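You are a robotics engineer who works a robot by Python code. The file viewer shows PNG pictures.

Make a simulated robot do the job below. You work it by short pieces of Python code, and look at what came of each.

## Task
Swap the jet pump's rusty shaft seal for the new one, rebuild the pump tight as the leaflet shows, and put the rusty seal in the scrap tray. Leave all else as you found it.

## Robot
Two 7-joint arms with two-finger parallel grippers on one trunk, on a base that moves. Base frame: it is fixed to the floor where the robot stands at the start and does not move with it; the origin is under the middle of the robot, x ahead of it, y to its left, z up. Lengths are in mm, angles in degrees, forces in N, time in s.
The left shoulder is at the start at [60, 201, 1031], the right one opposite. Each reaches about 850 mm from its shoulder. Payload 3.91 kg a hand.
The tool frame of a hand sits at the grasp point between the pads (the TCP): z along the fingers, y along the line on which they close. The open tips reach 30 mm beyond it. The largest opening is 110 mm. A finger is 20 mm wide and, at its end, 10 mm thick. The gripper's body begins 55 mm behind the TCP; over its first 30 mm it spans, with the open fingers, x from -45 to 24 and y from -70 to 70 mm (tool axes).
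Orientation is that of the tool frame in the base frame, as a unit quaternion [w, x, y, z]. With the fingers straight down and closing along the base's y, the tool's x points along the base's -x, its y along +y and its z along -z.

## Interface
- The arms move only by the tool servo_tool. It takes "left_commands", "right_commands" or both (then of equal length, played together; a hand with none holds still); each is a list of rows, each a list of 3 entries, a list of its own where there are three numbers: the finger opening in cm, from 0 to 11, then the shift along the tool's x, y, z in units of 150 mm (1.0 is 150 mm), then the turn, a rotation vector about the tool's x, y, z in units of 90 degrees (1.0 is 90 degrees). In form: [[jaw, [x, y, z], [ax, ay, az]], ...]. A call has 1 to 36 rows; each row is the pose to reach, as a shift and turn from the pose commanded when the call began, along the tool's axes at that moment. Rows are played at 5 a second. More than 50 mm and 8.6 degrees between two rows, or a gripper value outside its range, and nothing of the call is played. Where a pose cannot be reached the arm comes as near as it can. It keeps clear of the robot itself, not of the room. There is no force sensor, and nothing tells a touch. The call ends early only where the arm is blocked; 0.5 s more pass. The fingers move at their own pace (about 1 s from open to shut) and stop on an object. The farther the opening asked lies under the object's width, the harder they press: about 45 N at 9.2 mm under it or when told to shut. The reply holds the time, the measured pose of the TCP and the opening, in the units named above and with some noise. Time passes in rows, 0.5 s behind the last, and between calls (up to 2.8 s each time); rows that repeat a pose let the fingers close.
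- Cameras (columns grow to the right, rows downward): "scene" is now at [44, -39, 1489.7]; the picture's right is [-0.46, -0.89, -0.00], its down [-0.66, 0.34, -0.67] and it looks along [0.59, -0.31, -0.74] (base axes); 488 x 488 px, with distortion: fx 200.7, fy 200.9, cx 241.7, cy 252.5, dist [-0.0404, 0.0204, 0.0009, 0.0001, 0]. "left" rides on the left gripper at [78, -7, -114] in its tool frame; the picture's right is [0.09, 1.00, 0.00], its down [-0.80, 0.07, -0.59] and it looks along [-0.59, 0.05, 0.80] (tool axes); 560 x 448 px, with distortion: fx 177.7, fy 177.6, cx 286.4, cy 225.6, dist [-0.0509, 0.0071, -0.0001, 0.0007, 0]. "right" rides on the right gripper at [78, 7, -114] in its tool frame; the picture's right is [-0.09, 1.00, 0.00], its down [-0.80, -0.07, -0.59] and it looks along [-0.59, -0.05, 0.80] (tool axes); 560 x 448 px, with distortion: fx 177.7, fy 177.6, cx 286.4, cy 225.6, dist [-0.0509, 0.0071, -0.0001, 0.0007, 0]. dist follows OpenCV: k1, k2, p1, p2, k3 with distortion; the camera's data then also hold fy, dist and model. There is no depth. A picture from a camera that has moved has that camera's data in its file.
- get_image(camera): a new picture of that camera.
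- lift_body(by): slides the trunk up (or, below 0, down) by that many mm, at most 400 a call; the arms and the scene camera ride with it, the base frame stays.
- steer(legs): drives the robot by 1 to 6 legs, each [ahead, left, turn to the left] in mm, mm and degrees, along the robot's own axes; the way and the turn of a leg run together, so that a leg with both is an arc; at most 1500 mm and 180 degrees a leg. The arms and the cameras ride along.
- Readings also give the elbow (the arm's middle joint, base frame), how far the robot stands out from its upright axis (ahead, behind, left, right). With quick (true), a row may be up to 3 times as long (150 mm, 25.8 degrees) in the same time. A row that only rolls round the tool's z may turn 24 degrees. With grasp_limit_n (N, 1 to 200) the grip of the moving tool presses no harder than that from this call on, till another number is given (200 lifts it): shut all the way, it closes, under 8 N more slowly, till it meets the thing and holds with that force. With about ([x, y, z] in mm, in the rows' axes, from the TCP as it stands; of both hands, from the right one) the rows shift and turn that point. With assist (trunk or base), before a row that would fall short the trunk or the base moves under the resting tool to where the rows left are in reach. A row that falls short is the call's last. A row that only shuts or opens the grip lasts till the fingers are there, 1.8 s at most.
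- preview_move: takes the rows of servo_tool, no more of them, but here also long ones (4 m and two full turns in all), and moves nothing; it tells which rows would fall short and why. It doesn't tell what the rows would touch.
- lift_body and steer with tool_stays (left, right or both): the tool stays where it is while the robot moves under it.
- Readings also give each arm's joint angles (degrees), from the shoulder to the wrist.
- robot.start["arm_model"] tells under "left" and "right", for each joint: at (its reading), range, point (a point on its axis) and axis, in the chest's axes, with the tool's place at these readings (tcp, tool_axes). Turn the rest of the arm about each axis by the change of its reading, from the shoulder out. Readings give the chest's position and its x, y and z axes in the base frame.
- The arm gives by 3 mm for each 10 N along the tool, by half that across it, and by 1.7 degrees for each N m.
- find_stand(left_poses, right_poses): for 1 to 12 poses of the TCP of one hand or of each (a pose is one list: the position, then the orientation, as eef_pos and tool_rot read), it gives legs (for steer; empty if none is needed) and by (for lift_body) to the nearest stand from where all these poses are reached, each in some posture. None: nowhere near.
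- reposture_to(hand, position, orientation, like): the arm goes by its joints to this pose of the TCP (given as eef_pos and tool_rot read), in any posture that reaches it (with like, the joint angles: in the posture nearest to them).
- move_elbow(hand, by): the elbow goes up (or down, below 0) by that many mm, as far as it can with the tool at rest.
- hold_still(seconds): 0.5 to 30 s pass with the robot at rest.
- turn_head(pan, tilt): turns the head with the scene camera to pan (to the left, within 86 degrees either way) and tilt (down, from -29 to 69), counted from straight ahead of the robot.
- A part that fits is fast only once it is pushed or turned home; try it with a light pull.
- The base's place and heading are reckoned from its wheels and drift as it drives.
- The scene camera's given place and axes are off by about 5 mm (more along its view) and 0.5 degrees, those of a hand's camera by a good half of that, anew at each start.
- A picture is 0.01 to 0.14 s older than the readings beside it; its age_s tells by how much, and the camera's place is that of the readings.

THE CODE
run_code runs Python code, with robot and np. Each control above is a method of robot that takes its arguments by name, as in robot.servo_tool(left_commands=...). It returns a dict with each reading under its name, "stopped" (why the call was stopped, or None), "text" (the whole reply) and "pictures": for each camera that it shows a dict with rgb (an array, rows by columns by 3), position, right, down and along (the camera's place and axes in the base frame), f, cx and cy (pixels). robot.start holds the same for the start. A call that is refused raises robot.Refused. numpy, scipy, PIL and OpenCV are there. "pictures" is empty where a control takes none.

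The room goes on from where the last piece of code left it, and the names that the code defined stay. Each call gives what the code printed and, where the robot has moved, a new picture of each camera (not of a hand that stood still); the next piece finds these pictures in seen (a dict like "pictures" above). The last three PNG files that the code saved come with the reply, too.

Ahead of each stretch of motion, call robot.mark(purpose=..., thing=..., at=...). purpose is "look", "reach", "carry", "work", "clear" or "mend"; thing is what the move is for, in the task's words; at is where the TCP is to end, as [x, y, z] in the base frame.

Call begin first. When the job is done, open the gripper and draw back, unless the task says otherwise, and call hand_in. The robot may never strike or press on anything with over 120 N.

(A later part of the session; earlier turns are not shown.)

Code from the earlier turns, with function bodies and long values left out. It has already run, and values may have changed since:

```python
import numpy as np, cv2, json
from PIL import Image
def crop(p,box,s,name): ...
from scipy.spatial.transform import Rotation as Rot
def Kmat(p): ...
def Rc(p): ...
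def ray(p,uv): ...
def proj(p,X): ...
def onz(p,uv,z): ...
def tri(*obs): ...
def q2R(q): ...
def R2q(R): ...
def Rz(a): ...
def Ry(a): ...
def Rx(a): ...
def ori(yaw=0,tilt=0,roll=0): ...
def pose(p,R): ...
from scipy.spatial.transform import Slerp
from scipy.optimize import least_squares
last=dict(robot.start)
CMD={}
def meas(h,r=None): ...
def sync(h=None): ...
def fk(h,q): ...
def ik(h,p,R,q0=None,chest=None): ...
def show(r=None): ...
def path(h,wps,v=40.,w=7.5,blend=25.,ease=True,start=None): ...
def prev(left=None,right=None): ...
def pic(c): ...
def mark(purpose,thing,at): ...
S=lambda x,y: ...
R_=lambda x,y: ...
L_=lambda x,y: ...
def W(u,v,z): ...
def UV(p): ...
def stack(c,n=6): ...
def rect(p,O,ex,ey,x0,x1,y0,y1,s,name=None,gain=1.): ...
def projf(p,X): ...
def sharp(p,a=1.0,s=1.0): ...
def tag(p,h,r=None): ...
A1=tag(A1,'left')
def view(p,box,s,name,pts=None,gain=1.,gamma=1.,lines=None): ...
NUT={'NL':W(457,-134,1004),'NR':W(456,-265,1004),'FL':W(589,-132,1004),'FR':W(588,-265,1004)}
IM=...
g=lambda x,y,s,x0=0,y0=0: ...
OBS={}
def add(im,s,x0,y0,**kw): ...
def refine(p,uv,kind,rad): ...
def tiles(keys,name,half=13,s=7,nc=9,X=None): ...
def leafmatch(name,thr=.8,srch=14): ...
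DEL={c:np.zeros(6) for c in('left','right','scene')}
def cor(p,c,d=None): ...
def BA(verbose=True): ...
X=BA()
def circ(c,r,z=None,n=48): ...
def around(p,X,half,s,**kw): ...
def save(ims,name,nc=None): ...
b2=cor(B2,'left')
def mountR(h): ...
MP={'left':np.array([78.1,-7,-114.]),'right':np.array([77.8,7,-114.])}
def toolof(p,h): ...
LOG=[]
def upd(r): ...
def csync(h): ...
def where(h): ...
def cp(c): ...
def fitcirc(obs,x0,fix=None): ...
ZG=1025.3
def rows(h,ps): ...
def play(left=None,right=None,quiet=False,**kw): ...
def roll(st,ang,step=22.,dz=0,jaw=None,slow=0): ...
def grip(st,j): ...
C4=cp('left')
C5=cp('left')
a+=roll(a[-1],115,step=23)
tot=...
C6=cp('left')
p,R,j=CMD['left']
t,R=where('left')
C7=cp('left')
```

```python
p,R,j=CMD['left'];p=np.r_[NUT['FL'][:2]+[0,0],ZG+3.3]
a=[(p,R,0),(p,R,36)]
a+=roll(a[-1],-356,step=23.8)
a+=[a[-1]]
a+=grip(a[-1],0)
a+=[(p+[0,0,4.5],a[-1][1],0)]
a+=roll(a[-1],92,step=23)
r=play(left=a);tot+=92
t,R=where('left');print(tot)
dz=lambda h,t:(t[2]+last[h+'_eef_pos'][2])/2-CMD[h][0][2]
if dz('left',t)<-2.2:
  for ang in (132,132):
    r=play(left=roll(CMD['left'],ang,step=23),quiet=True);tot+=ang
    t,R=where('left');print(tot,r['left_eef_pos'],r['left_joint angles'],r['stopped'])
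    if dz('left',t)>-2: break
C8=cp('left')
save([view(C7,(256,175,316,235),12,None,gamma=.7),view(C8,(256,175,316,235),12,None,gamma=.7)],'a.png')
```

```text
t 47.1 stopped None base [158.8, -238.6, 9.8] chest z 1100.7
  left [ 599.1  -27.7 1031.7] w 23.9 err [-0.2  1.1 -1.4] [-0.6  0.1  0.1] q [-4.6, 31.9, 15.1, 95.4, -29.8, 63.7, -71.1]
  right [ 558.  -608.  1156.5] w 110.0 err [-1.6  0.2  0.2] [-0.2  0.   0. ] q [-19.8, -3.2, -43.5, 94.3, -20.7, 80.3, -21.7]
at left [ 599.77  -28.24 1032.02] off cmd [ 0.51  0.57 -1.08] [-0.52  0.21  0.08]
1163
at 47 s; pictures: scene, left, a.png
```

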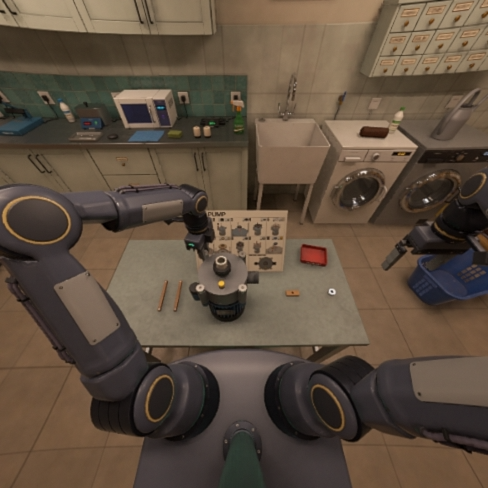

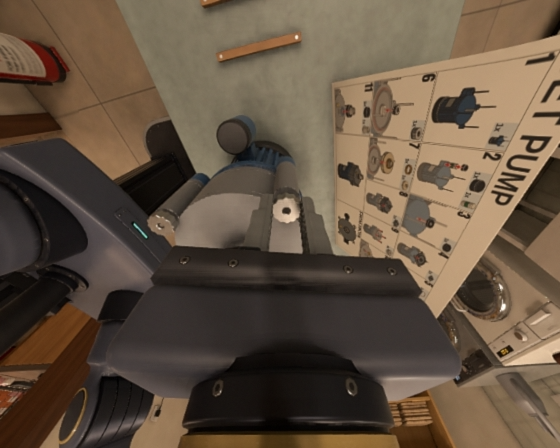

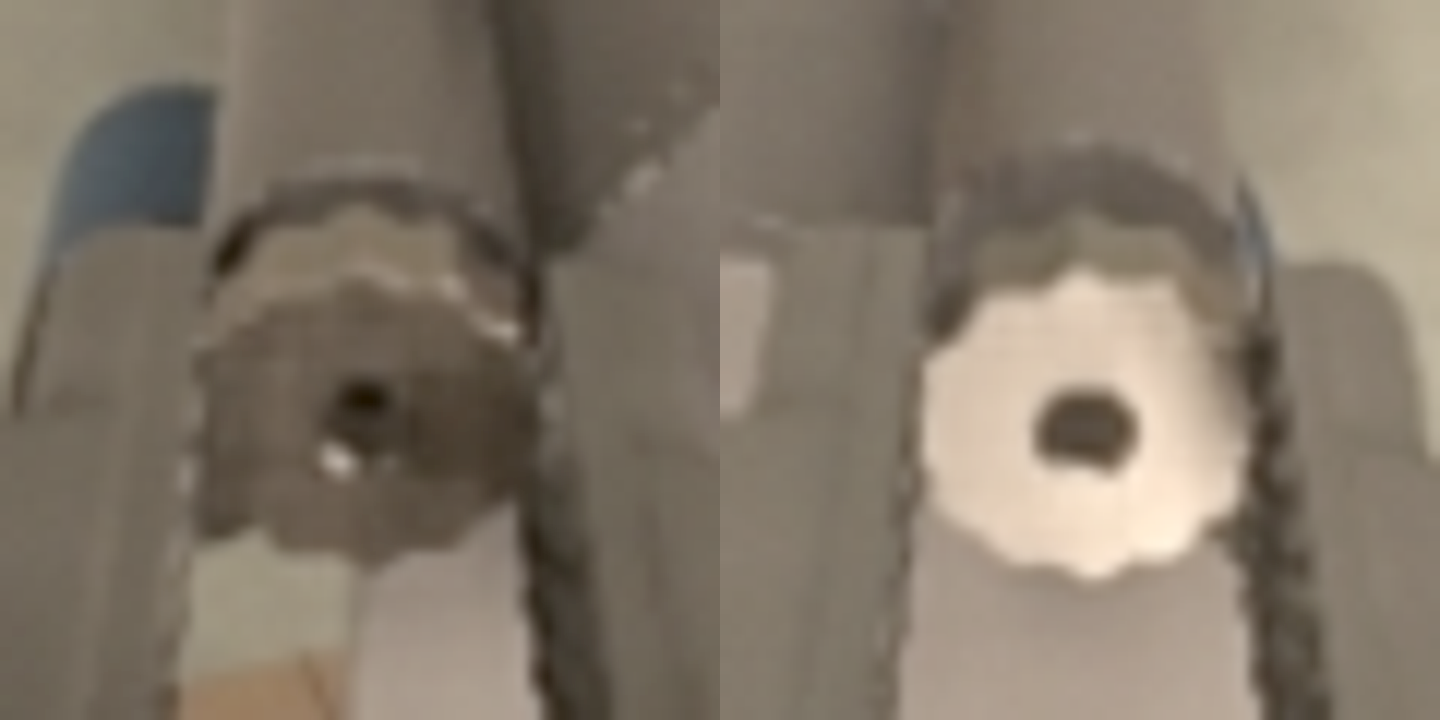

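```python
def corner(p,uv,w=4):
    G=cv2.cvtColor(p['rgb'],cv2.COLOR_RGB2LAB)[...,1].astype(np.float32)
    return cv2.cornerSubPix(cv2.GaussianBlur(G,(0,0),.7),np.array([[uv]],np.float32),(w,w),(-1,-1),(3,50,.01))[0,0]
for k,uv in {('B2','cNL'):g(427,675,3),('B2','cNR'):g(1462,632,3),('L1','cNR'):(129,64),('L1','cNL'):(515,108),('S2','cNL'):(84,346),('S2','cNR'):(368,344),('R1','cNR'):(255,95)}.items():
    OBS[k]=np.array(uv,float)
ks=[k for k in OBS if k[1][0]=='c']
tiles(ks,'a.png',half=10,s=11,nc=7)
c=X['seal'];k=X['key']
save([around(b2,c,16,16,gamma=.7),around(b2,c,16,16,gamma=.7,lines=[circ(c,13.5),circ(c,13.5,721)]),around(b2,k,20,13,gamma=.7)[:512,:512]],'b.png')
```

```text
at 47 s; pictures: a.png, b.png
```

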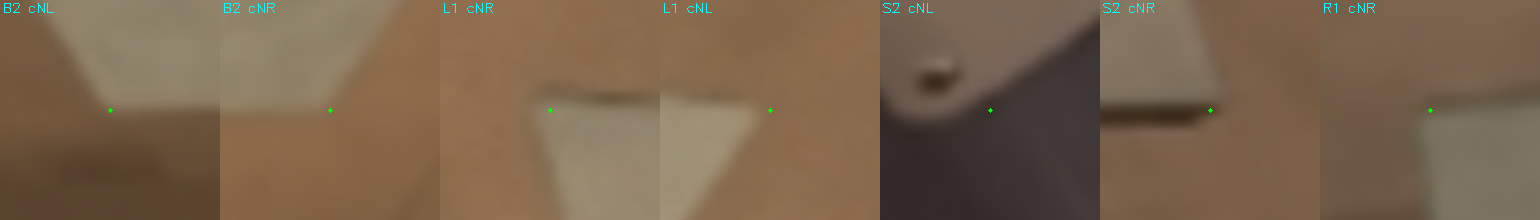

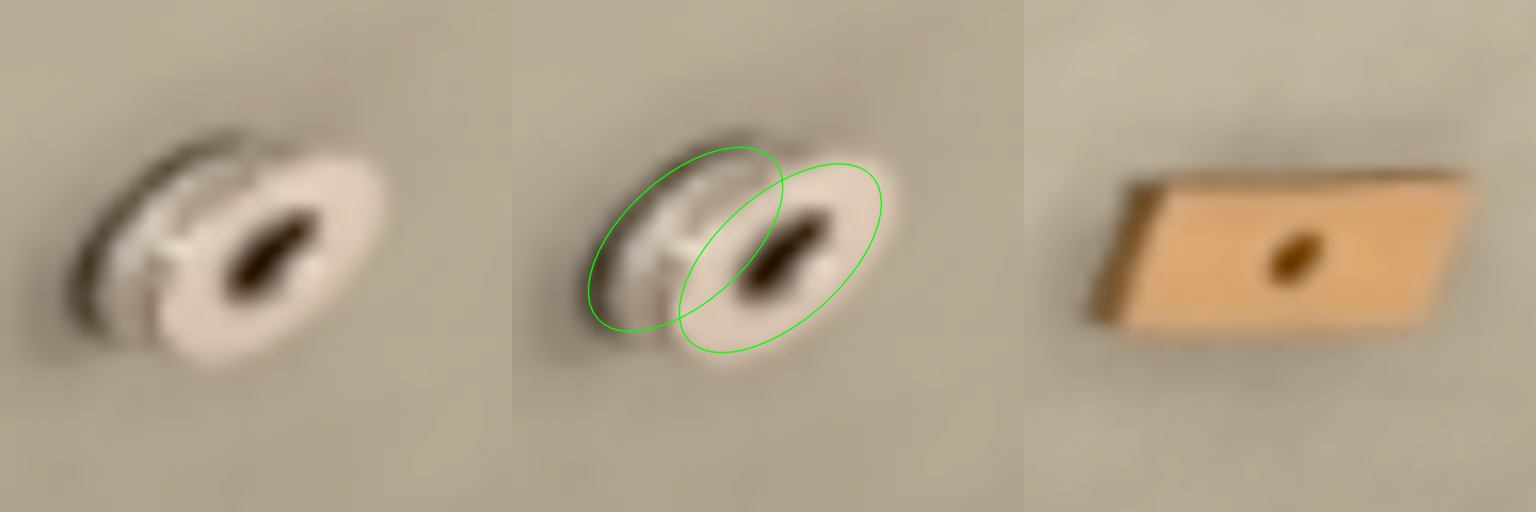

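```python
del OBS[('S2','cNL')]
for k,d in {('B2','cNL'):(-5,0),('B2','cNR'):(-2,0),('L1','cNR'):(-16,-13),('L1','cNL'):(-8,-4),('S2','cNR'):(15,-8),('R1','cNR'):(-9,2)}.items(): OBS[k]=OBS[k]+np.array(d)/11
X=BA(False)
```

```text
left [ 0.26 -2.16 -3.59 -0.09  0.17  0.23] [0.37 0.94 0.75 0.07 0.07 0.08]
right [ 0.76 -0.93  1.2   0.08 -0.06 -0.03] [1.58 1.47 1.42 0.14 0.12 0.12]
scene [ 0.54  0.73 -8.49 -0.12  0.17  0.14] [1.86 2.21 1.78 0.15 0.13 0.11]
FL [ 599.3  -28.9 1006. ] [ 584.7 -134.6 1006. ] [0.4 0.4 1.5]
FR [ 621.9 -158.5 1006.3] [ 583.9 -266.2 1006.3] [0.4 0.5 1.2]
NL [ 470.3  -51.8 1005.3] [ 453.7 -134.3 1005.3] [0.6 0.6 1.5]
NR [ 493.  -180.8 1004.6] [ 453.2 -265.2 1004.6] [0.5 0.6 1.4]
b1f [617.5 137.  734.2] [632.   25.5 734.2] [0.6 1.1 3.3]
b1n [485.5 114.5 730.3] [498.1  26.7 730.3] [0.9 1.  2.9]
b2f [605.  207.8 731.2] [632.2  97.4 731.2] [0.8 1.7 3. ]
b2n [473.3 183.3 731.1] [498.2  96.6 731.1] [0.9 1.5 2.7]
cNL [278.3 435.  714.2] [350.9 378.8 714.2] [1.7 3.3 3.4]
cNR [ 480.6 -695.6  721.4] [ 349.9 -769.7  721.4] [1.1 1.9 2.4]
inl [ 546.1 -104.5 1058.2] [ 519.  -199.6 1058.2] [0.5 0.5 1.3]
key [ 648.6 -386.4  732. ] [ 570.  -495.1  732. ] [0.8 0.9 1.9]
seal [ 681.1 -563.   736.5] [ 570.7 -674.7  736.5] [1.1 1.3 2. ]
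yel [ 492.3 -114.5 1013.2] [ 464.2 -199.9 1013.2] [0.5 0.5 1.4]
at 47 s; pictures: none, as the robot has not moved
```

```python
for k in NUT: NUT[k]=np.r_[X[k][:2],1005.5]
SPOT={'FL':W(450,110,720),'NL':W(450,40,720),'NR':W(450,-440,720),'FR':W(450,-510,720)}
def resync(h):
    t,R=toolof(pic(h),h);t2,R2=meas(h);t=(t+t2)/2;R=Rot.from_matrix([R,R2]).mean().as_matrix()
    print('resync',h,t-CMD[h][0],Rot.from_matrix(R@CMD[h][1].T).as_rotvec(degrees=True));CMD[h][0],CMD[h][1]=t,R
CMD['right'][0]=np.array([558.4,-608.1,1156.9])
def stretch(ps,n,st):
    """resample a path (with start st) to n rows"""
    K=[st]+ps;s=np.linspace(0,len(ps),n+1)[1:];sl=Slerp(np.arange(len(K)),Rot.from_matrix([k[1] for k in K]));PP=np.array([k[0] for k in K])
    return [(np.array([np.interp(t,np.arange(len(K)),PP[:,i]) for i in range(3)]),sl(t).as_matrix(),K[min(len(K)-1,int(np.ceil(t-1e-9)))][2]) for t in s]
def yawof(R): return np.degrees(np.arctan2(-R[1,0],-R[0,0]))
p,R,j=CMD['left'];print(yawof(R))
L=path('left',[(p+[0,0,22],R,0),(W(565,-30,1050),ori(-105)),(W(460,100,900),ori(-130)),(SPOT['FL']+[0,0,48],ori(-140)),(SPOT['FL']+[0,0,30.5],ori(-140))],v=[12,42,45,40,8],blend=30)
Rr=path('right',[(W(460,-400,1110),ori(-85),42),(np.r_[NUT['NR'][:2],1068],ori(-135),42)],v=42,w=8.2,blend=50)
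print(len(L),len(Rr));prev(left=L,right=Rr)
mark('carry','casing nut (far left)',L[-1][0])
r=play(left=L,right=Rr)
where('left');where('right')
D1=pic('right');D2=pic('left')
view(cor(D1,'right'),(0,0,560,300),3,'a.png',[X[k] for k in X if k[0]!='l']);
view(D2,(236,160,336,250),8,'b.png',gamma=.7);
```

```text
-95.00000000000031
16 19
every row is in reach
t 51.5 stopped None base [158.8, -238.6, 9.8] chest z 1100.0
  left [423.3 186.8 751.6] w 23.9 err [-0.1 -1.1  1.1] [-0.1  0.3  0.1] q [29.6, 49.2, -9.0, 114.4, -61.6, 10.9, -124.5]
  right [ 493.4 -180.4 1068. ] w 41.7 err [0.4 0.4 0. ] [ 0.1  0.1 -0.2] q [-77.7, 33.0, -48.1, 108.0, 8.3, 60.3, 172.5]
at left [422.55 187.29 752.03] off cmd [-0.86 -0.66  1.53] [-0.09  0.25 -0.02]
at right [ 493.59 -180.74 1068.44] off cmd [0.57 0.02 0.44] [-0.01  0.32 -0.13]
at 51 s; pictures: scene, right, left, a.png, b.png
```

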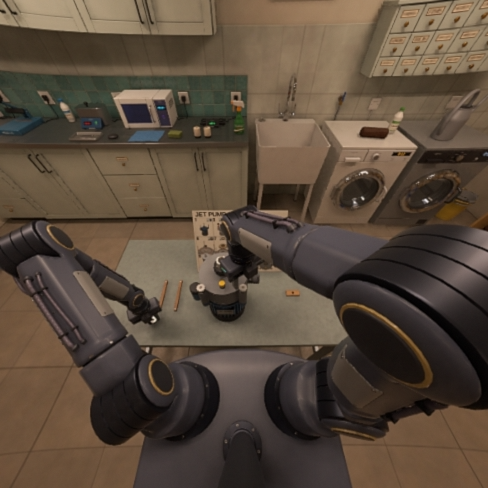

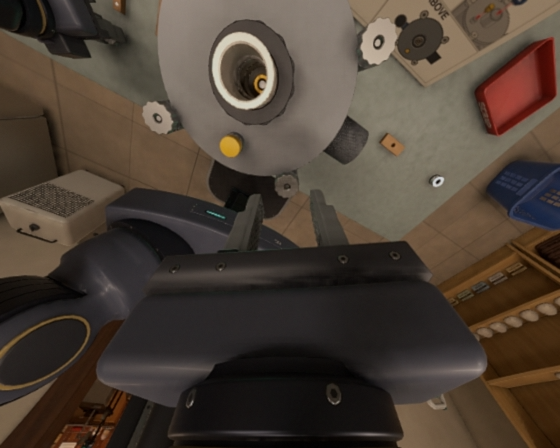

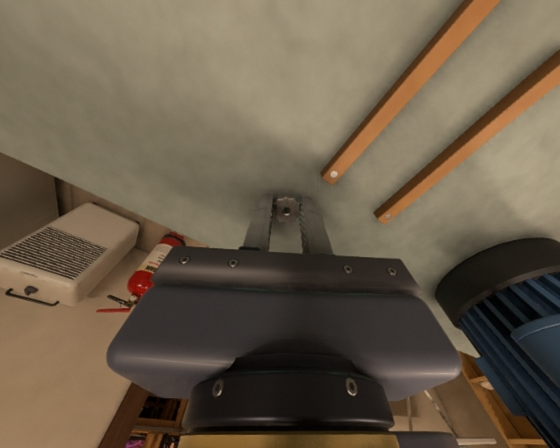

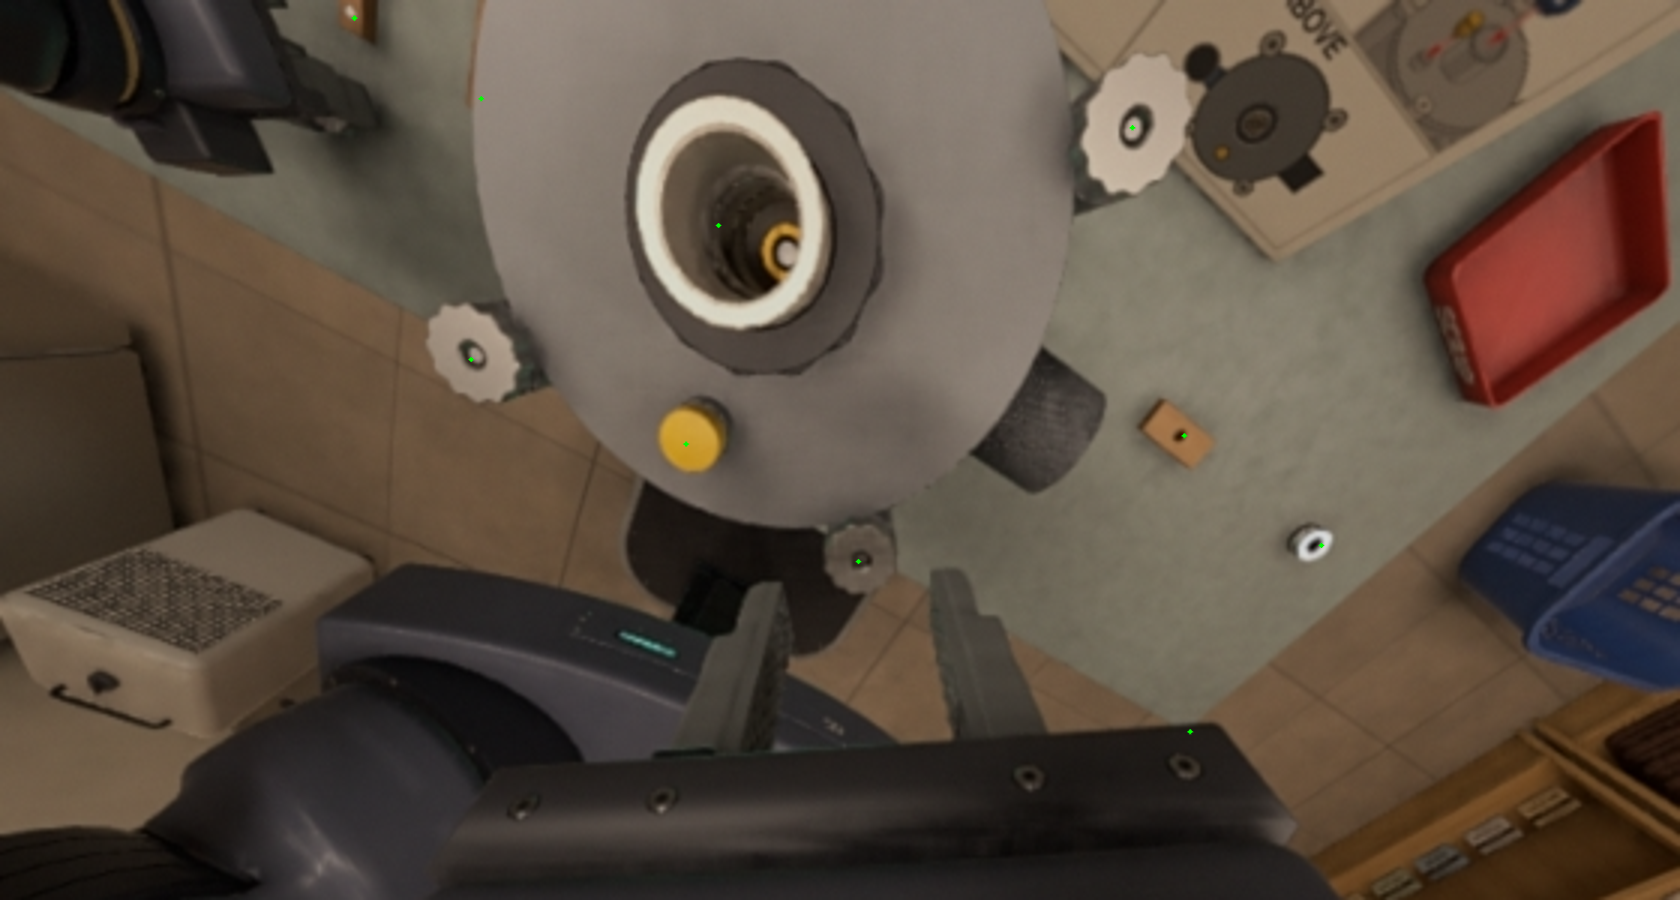

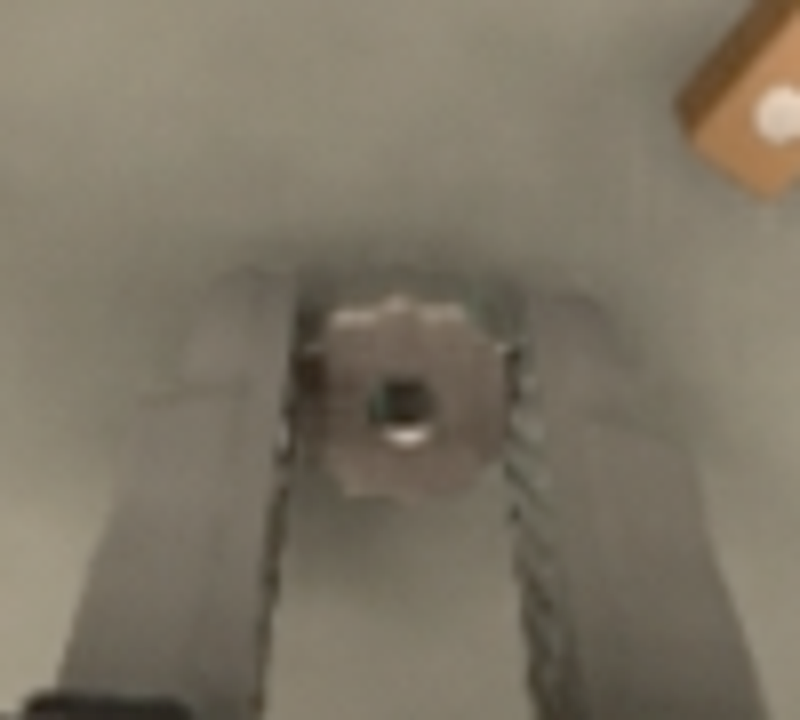

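```python
IM['D1']=('right',D1);IM['D2']=('left',D2)
add('D1',3,0,0,NL=(473,354),NR=(861,559),FR=(1136,126),yel=(691,439),inl=(731,211),key=(1180,435),seal=(1314,545),b2n=(351,12))
OBS[('D2','b2n')]=refine(D2,(333.5,174),'spot',4);OBS[('D2','b1n')]=refine(D2,(388,215.5),'spot',3)
for f,kd,rd in(('key','dark',3),('seal','dark',3),('b2n','spot',2.5)): OBS[('D1',f)]=refine(D1,OBS[('D1',f)],kd,rd)
tiles([k for k in OBS if k[0] in('D1','D2')],'a.png',half=20,s=8,nc=5)
```

```text
at 51 s; pictures: a.png
```

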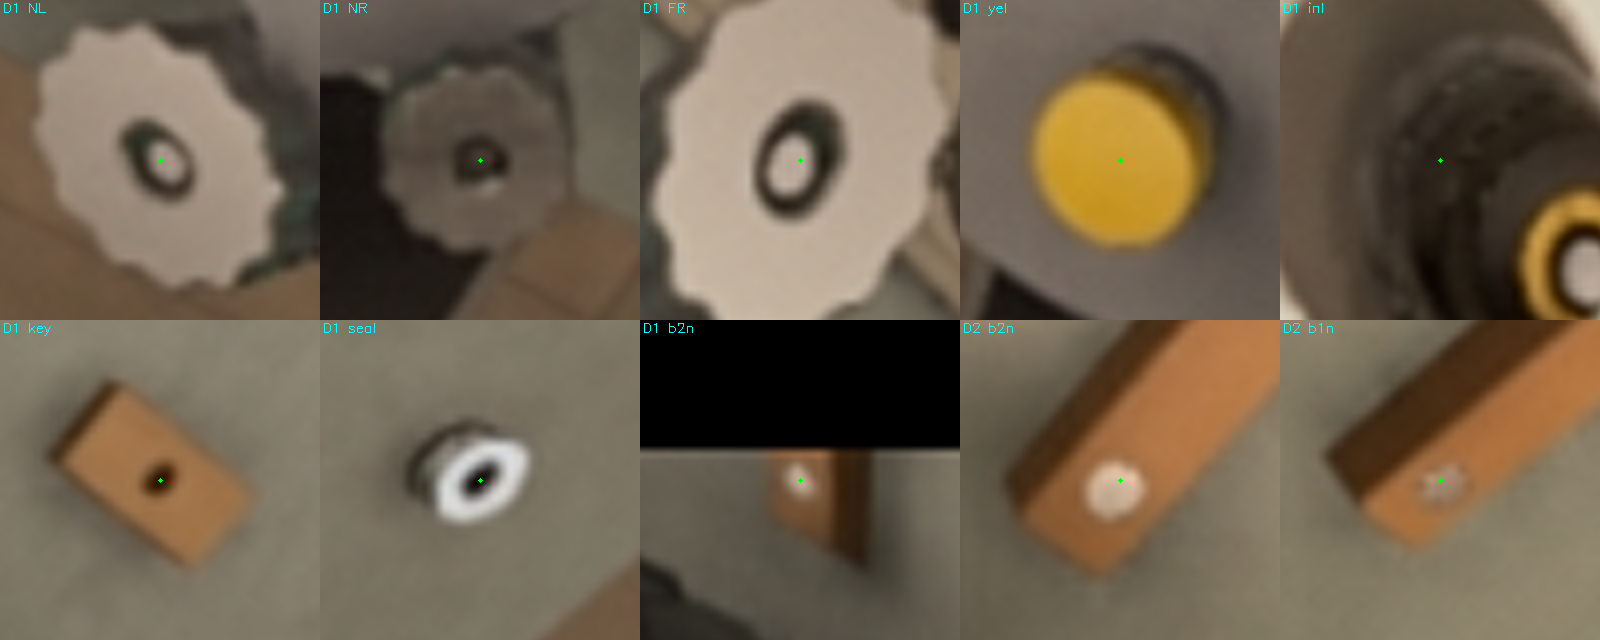

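```python
for k,d in {('D1','NL'):(-2,0),('D1','NR'):(1,2),('D1','FR'):(-1,-1),('D1','yel'):(-6,2),('D2','b2n'):(-5,9),('D2','b1n'):(4,4)}.items(): OBS[k]=OBS[k]+np.array(d)/8
del OBS[('D1','inl')]
GO={}
for i,(a,b) in enumerate(zip([(184.5,260),(233,263),(348,269),(392,271.5),(218,388),(351,387.5)],[(174.5,268.5),(220.5,266.5),(343,259),(395,255.5),(191,398),(334.5,394)])):
    GO[('A1',f's{i}')]=refine(A1,a,'spot',5 if i<4 else 9) if 0 else np.array(a,float);GO[('R1',f's{i}')]=np.array(b,float)
GO[('A1','t0')]=np.array(g(385,113,7,170,175));GO[('A1','t1')]=np.array(g(1243,183,7,170,175))
GO[('R1','t0')]=np.array([224,197.5]);GO[('R1','t1')]=np.array([349,187.])
_O=OBS;OBS=GO;tiles(sorted(GO),'a.png',half=10,s=10,nc=8);OBS=_O
im=np.array(Image.open('a.png'));Image.fromarray((255*(im/255)**.6).astype(np.uint8)).save('a.png')
```

```text
at 51 s; pictures: a.png
```

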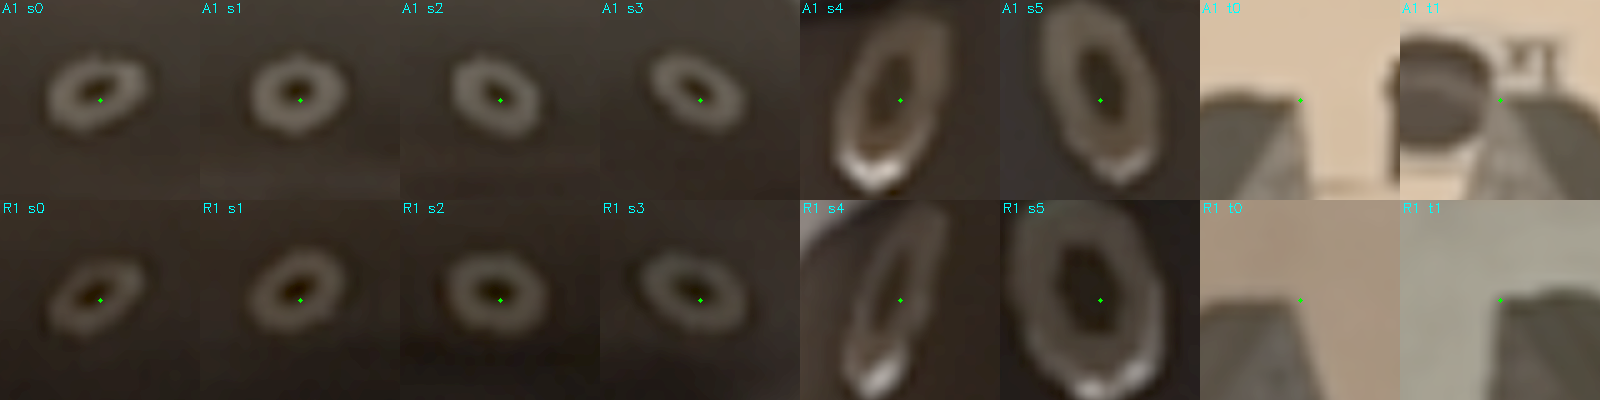

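```python
for k,d in {('A1','s0'):(-4,-8),('A1','s1'):(-3,-7),('A1','s2'):(-4,-4),('A1','s3'):(-3,-9),('A1','s4'):(-9,-2),('A1','s5'):(1,-11),('A1','t0'):(2,-2),('A1','t1'):(-4,-3),
 ('R1','s0'):(-5,-4),('R1','s1'):(-3,-10),('R1','s2'):(-2,-7),('R1','s3'):(-6,-7),('R1','s4'):(-5,-4),('R1','s5'):(-12,-11),('R1','t0'):(-4,-1),('R1','t1'):(-3,1)}.items(): GO[k]=GO[k]+np.array(d)/10
def toolcam(h,d=None):
    p=dict(A1);p['position']=MP[h];p['right'],p['down'],p['along']=mountR(h).T;return cor(p,h,d)
GF=[f's{i}' for i in range(6)]+['t0','t1']
def BA(verbose=True):
    global GX
    fs=sorted({k[1] for k in OBS if sum(1 for m in OBS if m[1]==k[1])>1});ims=sorted({k[0] for k in OBS});cs=['left','right','scene']
    X0=np.array([tri(*[(cor(IM[k[0]][1],IM[k[0]][0]),OBS[k]) for k in OBS if k[1]==f])[0] for f in fs])
    by={i:[k for k in OBS if k[0]==i and k[1] in fs] for i in ims}
    sig={'left':np.array([2.5,2.5,3,.3,.3,.3]),'right':np.array([2.5,2.5,3,.3,.3,.3]),'scene':np.array([4,4,7,.5,.5,.5])};sp=np.array([.65,.65,.65,.09,.09,.09])
    G0=np.array([[24,-45,-45],[24,-25,-45],[24,25,-45],[24,45,-45],[35,-15,-110],[35,15,-110],[10,-55,30],[10,55,30.]])
    def un(x): return dict(zip(cs,x[:18].reshape(3,6))),x[18:18+6*len(ims)].reshape(-1,6),x[18+6*len(ims):-24].reshape(-1,3),x[-24:].reshape(8,3)
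    def f(x):
        D,E,X,G=un(x);r=[]
        for n,i in enumerate(ims):
            c,p=IM[i]
            r.append(((projf(cor(p,c,D[c]+E[n]),X[[fs.index(k[1]) for k in by[i]]])-np.array([OBS[k] for k in by[i]]))/.25).ravel())
        for h,i in(('left','A1'),('right','R1')): r.append(((projf(toolcam(h,D[h]),G)-np.array([GO[(i,k)] for k in GF]))/.3).ravel())
        M=np.array([1,-1,1]);r+=[(G[a]-G[b]*M)/.1 for a,b in((0,3),(1,2),(6,7))]+[((G[6:]-G0[6:])/[1,.3,.7]).ravel(),((G-G0)/50).ravel()]
        return np.concatenate(r+[D[c]/sig[c] for c in cs]+[(E/sp).ravel()])
    s=least_squares(f,np.r_[np.concatenate([DEL[c] for c in cs]),np.zeros(6*len(ims)),X0.ravel(),G0.ravel()],loss='soft_l1',f_scale=2)
    D,E,X,GX=un(s.x);sd=np.sqrt(np.diag(np.linalg.inv(s.jac.T@s.jac)));Ds,_,Xs,_=un(sd)
    DEL.update(D);i0=0
    for n,i in enumerate(ims):
        r=s.fun[i0:i0+2*len(by[i])]*.25;i0+=len(r)
        if verbose: print(i,len(by[i]),'rms',r.std().round(2),'max',by[i][np.abs(r).argmax()//2][1],np.abs(r).max().round(2),E[n])
    if verbose: print('grip res',(s.fun[i0:i0+32]*.3).std(),GX.round(1).tolist())
    for c in cs: print(c,D[c],Ds[c])
    for n,k in enumerate(fs):
        if k[0]!='l': print(k,X[n].round(1),UV(X[n]),Xs[n].round(1))
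    return dict(zip(fs,X))
X=BA()
```

```text
A1 19 rms 0.04 max lf21 0.1 [ 0.07  0.05 -0.53  0.02  0.02 -0.  ]
B1 19 rms 0.09 max lf21 0.25 [ 0.03  0.01 -0.83  0.03  0.02  0.07]
B2 10 rms 0.11 max cNR 0.25 [ 0.75 -0.35  0.74 -0.06 -0.02 -0.03]
D1 7 rms 0.1 max seal 0.22 [-1.2   0.13  0.19 -0.02  0.23 -0.03]
D2 2 rms 0.02 max b2n 0.03 [ 0.42 -0.34 -0.19  0.02  0.02 -0.  ]
L1 25 rms 0.11 max NL 0.37 [-0.14  1.05 -0.05 -0.03  0.05  0.03]
R1 14 rms 0.07 max ln00 0.21 [-0.24 -0.19  0.54  0.03 -0.22  0.01]
S1 8 rms 0.14 max inl 0.27 [-0.05  0.04 -0.11 -0.02  0.   -0.  ]
S2 18 rms 0.08 max b2f 0.24 [ 0.08 -0.03  0.05  0.02  0.    0.01]
grip res 0.09990641863175409 [[26.0, -43.5, -65.3], [25.9, -23.9, -65.1], [25.9, 23.9, -65.1], [26.0, 43.5, -65.2], [28.3, -18.3, -104.8], [32.3, 11.7, -104.9], [9.9, -55.0, 29.8], [9.9, 55.1, 29.8]]
left [ 0.16 -3.32 -2.32 -0.07  0.17  0.17] [0.23 0.54 0.58 0.07 0.07 0.06]
right [-0.33 -0.94  1.82  0.13  0.22 -0.04] [0.26 0.54 0.57 0.08 0.1  0.07]
scene [ 1.    0.27 -7.82 -0.21  0.14  0.16] [1.78 2.18 1.4  0.16 0.13 0.11]
FL [ 599.5  -28.8 1004.3] [ 584.9 -134.5 1004.3] [0.4 0.5 1. ]
FR [ 622.3 -158.2 1004.5] [ 584.4 -265.9 1004.5] [0.4 0.4 0.9]
NL [ 470.4  -51.7 1004. ] [ 453.8 -134.2 1004. ] [0.4 0.5 1. ]
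NR [ 493.1 -181.1 1003.4] [ 453.2 -265.5 1003.4] [0.4 0.5 1. ]
b1f [617.3 137.2 733. ] [631.8  25.7 733. ] [0.6 0.9 2.5]
b1n [485.3 114.6 729.1] [498.   26.8 729.1] [0.5 0.6 1.1]
b2f [604.7 207.7 730.1] [631.9  97.3 730.1] [0.7 1.3 2.2]
b2n [473.  183.7 729.7] [498.   97.  729.7] [0.6 0.6 1.2]
cNL [278.  434.6 713.4] [350.6 378.5 713.4] [1.6 2.7 2.8]
cNR [ 480.7 -697.   717.6] [ 349.7 -771.1  717.6] [0.9 1.2 1.8]
inl [ 546.2 -104.5 1056.9] [ 519.  -199.5 1056.9] [0.4 0.5 0.9]
key [ 648.8 -386.4  728.8] [ 570.1 -495.2  728.8] [0.7 0.7 1.4]
seal [ 681.5 -563.7  732.8] [ 570.9 -675.4  732.8] [0.9 0.9 1.5]
yel [ 492.4 -114.4 1011.8] [ 464.4 -199.8 1011.8] [0.4 0.5 1. ]
at 51 s; pictures: none, as the robot has not moved
```

```python
for k in NUT: NUT[k]=np.r_[X[k][:2],1004.1]
PC=np.mean([NUT[k] for k in NUT],0)[:2]
def rel(h,uv,z): return onz(toolcam(h),uv,z)
print('NR in tool',rel('right',OBS[('D1','NR')],1068.2-1004))
ZG=1024.6
pl,Rl,_=CMD['left'];SPOT['FL']=np.r_[pl[:2]+[-.5,-.8],719.5]
L=[(pl+[0,0,1],Rl,40)]*3+path('left',[(pl+[0,0,50],Rl,40)],v=25,start=(pl+[0,0,1],Rl,40))
Rr=path('right',[(np.r_[NUT['NR'][:2],1045],ori(-132),38),(np.r_[NUT['NR'][:2],ZG],ori(-131),38)],v=[20,10],blend=5)
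mark('reach','casing nut (near right)',Rr[-1][0])
play(left=L,right=Rr)
E1=pic('right');uv=refine(E1,(286,209),'dark',4.5);print(uv,rel('right',uv,20.5))
view(E1,(246,165,326,245),9,'a.png',gamma=.7)
prev(right=roll(CMD['right'],400,step=20))
```

```text
NR in tool [ 0.14  0.87 64.2 ]
t 53.6 stopped None base [158.8, -238.6, 9.8] chest z 1099.9
  left [424.4 188.5 799.2] w 40.1 err [ 1.   0.6 -1.3] [-0.3  0.4 -0. ] q [33.6, 40.3, -1.2, 117.8, -57.0, 18.9, -130.4]
  right [ 491.7 -181.  1024.8] w 37.4 err [-1.4  0.1  0.2] [-0.4  0.2  0. ] q [-80.3, 41.1, -54.1, 112.2, 18.7, 53.9, 159.1]
[286.11 204.7 ] [ 2.61  0.31 20.5 ]
every row is in reach
at 54 s; pictures: scene, right, left, a.png
```

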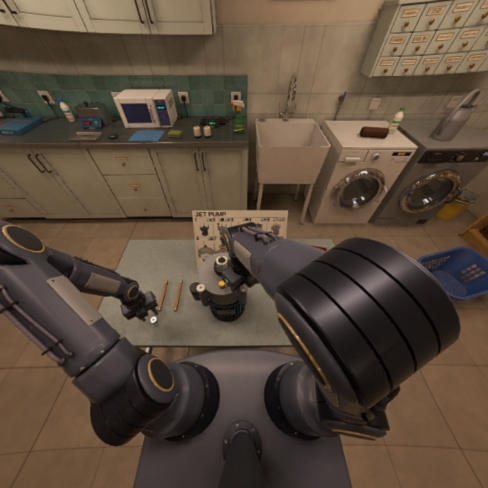

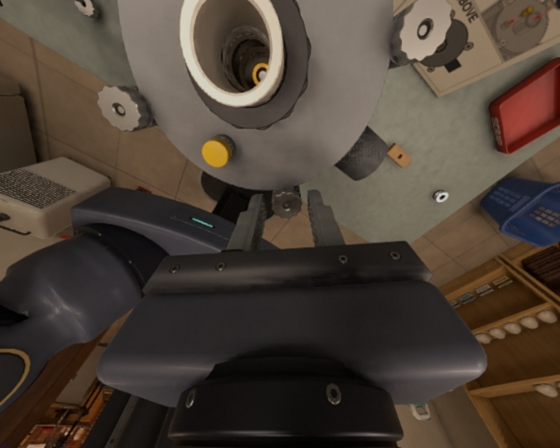

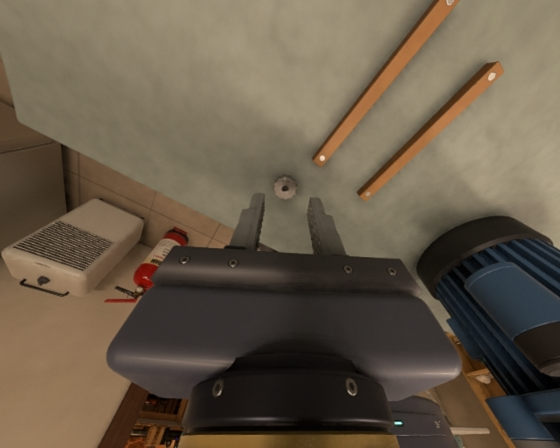

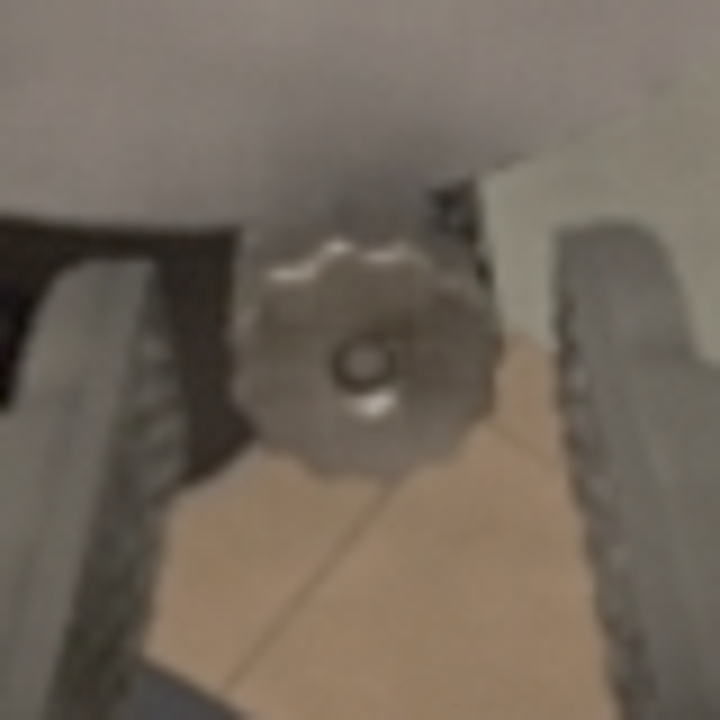

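```python
def unscrew(h,p,strokes,first=True,pull=4.):
    R=CMD[h][1];j=CMD[h][2];p=np.array(p,float)
    a=[(p,R,j)] if np.linalg.norm(p-CMD[h][0])>.3 else []
    for i,(ang,back) in enumerate(strokes):
        fin=i==len(strokes)-1
        a+=[(p,R,0)]
        if fin: p=p+[0,0,pull];a+=[(p,R,0)]
        a+=roll(a[-1],ang,step=23.5,slow=2 if(i==0 and first) else 0);R=a[-1][1]
        r=play(**{h:a},quiet=True);t,Rm=meas(h)
        print('stroke',i,r['clock'],t,'w',r[h+'_gripper_width'],'err',t-CMD[h][0],Rot.from_matrix(Rm@R.T).as_rotvec(degrees=True),r[h+'_joint angles'])
        if r['stopped'] or fin or r[h+'_gripper_width']<20: return r
        a=[(p,R,36)];p=p+[0,0,ang/360];a+=[(p,R,36)]
        a+=roll(a[-1],-back,step=23.8);R=a[-1][1]
        r=play(**{h:a},quiet=True);a=[]
        if r['stopped']: return r
mark('work','casing nut (near right)',CMD['right'][0])
p=CMD['right'][0]+CMD['right'][1]@[1.7,.3,0]
r=unscrew('right',p,[(385,385),(385,385),(385,0)]);show();where('right')
E2=pic('right');view(E2,(246,165,326,245),9,'a.png',gamma=.7);
```

```text
stroke 0 58.5 [ 492.8 -179.3 1026.3] w 25.5 err [-1.65  0.68  1.7 ] [0.   0.   0.31] [-9.3, 34.4, 38.9, 112.0, -39.7, 62.9, -172.9]
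stroke 1 67.7 [ 491.9 -182.4 1027.2] w 24.0 err [-2.55 -2.42  1.53] [0.   0.   0.22] [-9.6, 33.9, 38.5, 112.0, -39.1, 62.9, -173.3]
stroke 2 77.3 [ 492.5 -179.3 1030.9] w 25.6 err [-1.95  0.68  0.16] [-0.32  0.05 -0.01] [-8.4, 34.5, 40.6, 111.4, -40.0, 64.4, -172.3]
t 77.3 stopped None base [158.8, -238.6, 9.8] chest z 1101.2
  left [424.4 188.5 798.9] w 40.1 err [ 1.   0.6 -1.6] [-0.2  0.3 -0. ] q [33.5, 40.5, -1.4, 117.7, -57.2, 18.6, -130.3]
  right [ 492.5 -179.3 1030.9] w 25.6 err [-1.9  0.7  0.2] [-0.3  0.  -0. ] q [-8.4, 34.5, 40.6, 111.4, -40.0, 64.4, -172.3]
at right [ 493.18 -179.63 1032.14] off cmd [-1.27  0.34  1.4 ] [-0.39  0.08  0.01]
at 77 s; pictures: scene, right, a.png
```

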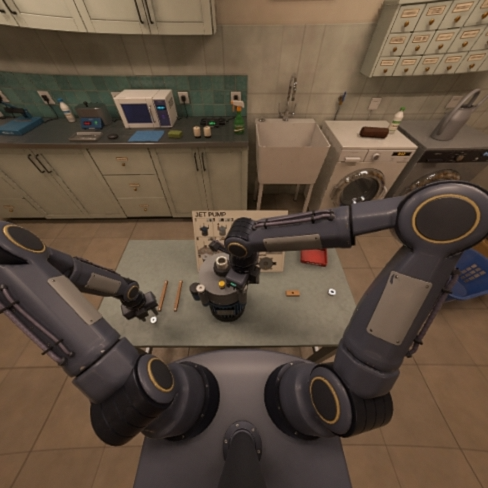

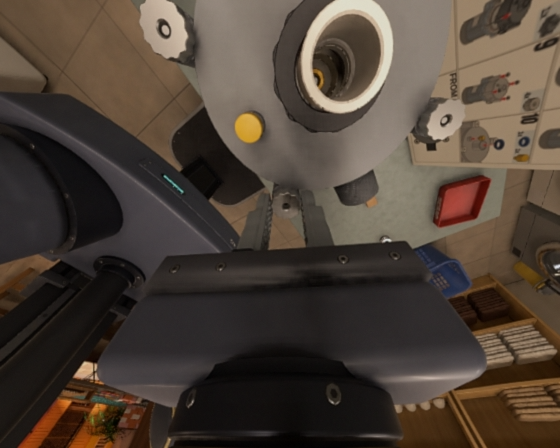

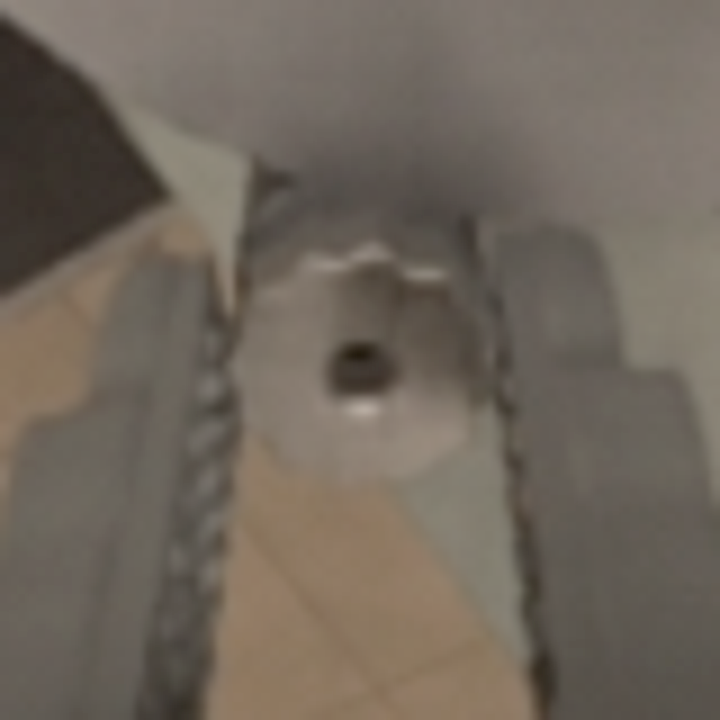

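```python
p,R,j=CMD['right']
p=p+[-1,0,0]
mark('carry','casing nut (near right)',SPOT['NR']+[0,0,31])
play(right=[(p+[0,0,3],R,0),(p+[0,0,6],R,0)]);where('right')
E3=pic('right');save([view(E,(256,175,316,235),12,None,gamma=.7) for E in(E2,E3)],'a.png')
```

```text
t 78.1 stopped None base [158.8, -238.6, 9.8] chest z 1101.2
  left [424.3 188.4 799. ] w 40.1 err [ 0.9  0.5 -1.5] [-0.2  0.3 -0. ] q [33.5, 40.5, -1.4, 117.7, -57.1, 18.7, -130.3]
  right [ 491.4 -180.6 1037.8] w 25.6 err [-2.  -0.6  1.1] [-0.3  0.   0.2] q [-8.4, 33.8, 41.1, 111.2, -39.1, 65.2, -172.7]
at right [ 491.32 -180.5  1037.11] off cmd [-2.13 -0.53  0.37] [-0.36  0.1   0.07]
at 78 s; pictures: scene, right, a.png
```

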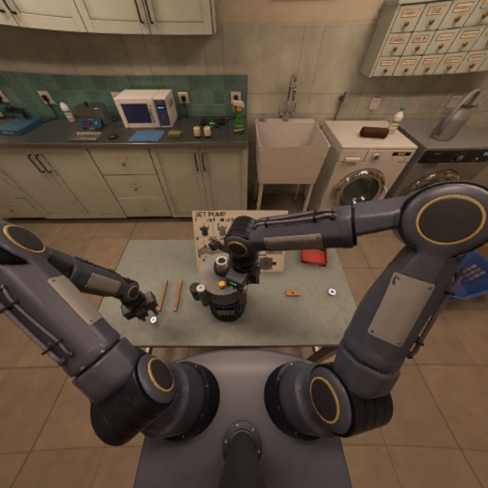

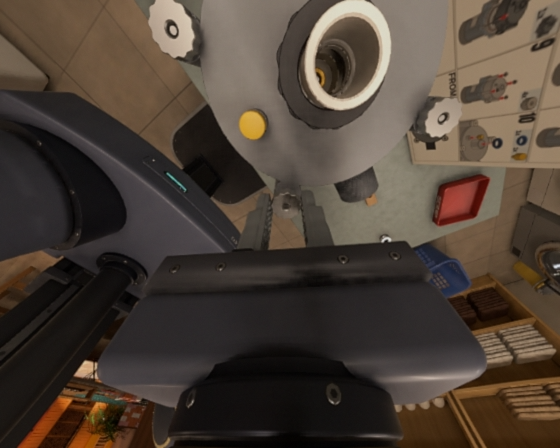

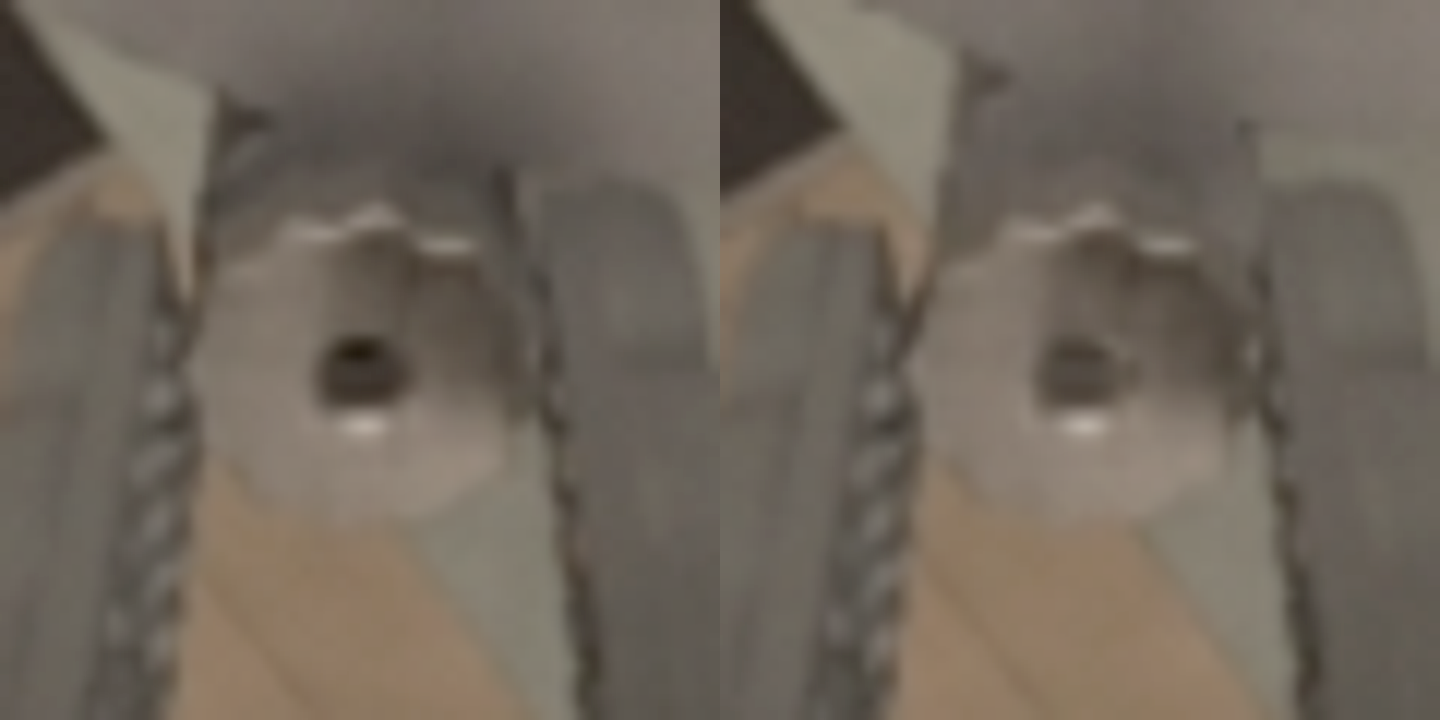

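```python
for s in((450,-440),(450,-590),(450,-660)): print(s,ik('right',W(*s,751),ori(10),q0=[20,50,0,110,0,25,-20]))
SPOT['NR']=W(455,-590,719.5);SPOT['FR']=W(455,-660,719.5)
p,R,j=CMD['right'];y=yawof(R)%360;print(y)
Rr=path('right',[(p+[0,0,14],R,0),(W(452,-380,1050),ori(y-28)),(W(455,-560,900),ori(y-80)),(SPOT['NR']+[0,0,48],ori(y-112)),(SPOT['NR']+[0,0,31],ori(y-112))],v=[12,42,45,42,8],w=8.2,blend=30)
L=path('left',[(W(450,60,1000),ori(-165),38),(W(452,-40,1075),ori(-180),38),(np.r_[NUT['NL'][:2]+[.3,-.3],1066],ori(-200),38)],v=40,blend=40)
L=stretch(L,len(Rr),CMD['left'])
print(len(L),len(Rr));prev(left=L,right=Rr)
r=play(left=L,right=Rr)
where('left');where('right')
F1=pic('left');F2=pic('right')
uv=refine(F1,projf(cor(F1,'left'),NUT['NL'])[0],'dark',4);print(uv,rel('left',uv,1065.5-1004.1))
save([view(F1,(236,140,336,240),8,None,gamma=.7),view(F2,(236,150,336,250),8,None,gamma=.7)],'a.png')
```

```text
(450, -440) (array([-14.,  64., -21., 122.,  14.,  -3., -10.]), 0.0)
(450, -590) (array([ 13.,  54., -22., 117.,  -3.,   2., -22.]), 0.0)
(450, -660) (array([ 25.,  51., -19., 110., -10.,   9., -27.]), 0.0)
254.0
18 18
every row is in reach
t 82.4 stopped None base [158.8, -238.6, 9.8] chest z 1100.4
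  left [ 471.2  -53.4 1064.8] w 37.7 err [ 0.5 -1.4 -1.2] [-0.5 -0.   0.1] q [12.8, 14.5, 42.6, 118.1, -29.8, 64.7, -164.0]
  right [ 548.9 -503.   753.3] w 25.6 err [-3.4 -2.9  2.8] [-0.4 -0.1 -0.1] q [18.1, 51.5, -15.6, 117.6, -68.6, 6.4, -91.1]
at left [ 470.76  -52.5  1064.41] off cmd [ 0.08 -0.5  -1.59] [-0.48 -0.02 -0.02]
at right [ 550.68 -503.48  753.84] off cmd [-1.61 -3.37  3.34] [-0.31 -0.07 -0.03]
[284.49 191.83] [-2.03 -1.13 61.4 ]
at 82 s; pictures: scene, right, left, a.png
```

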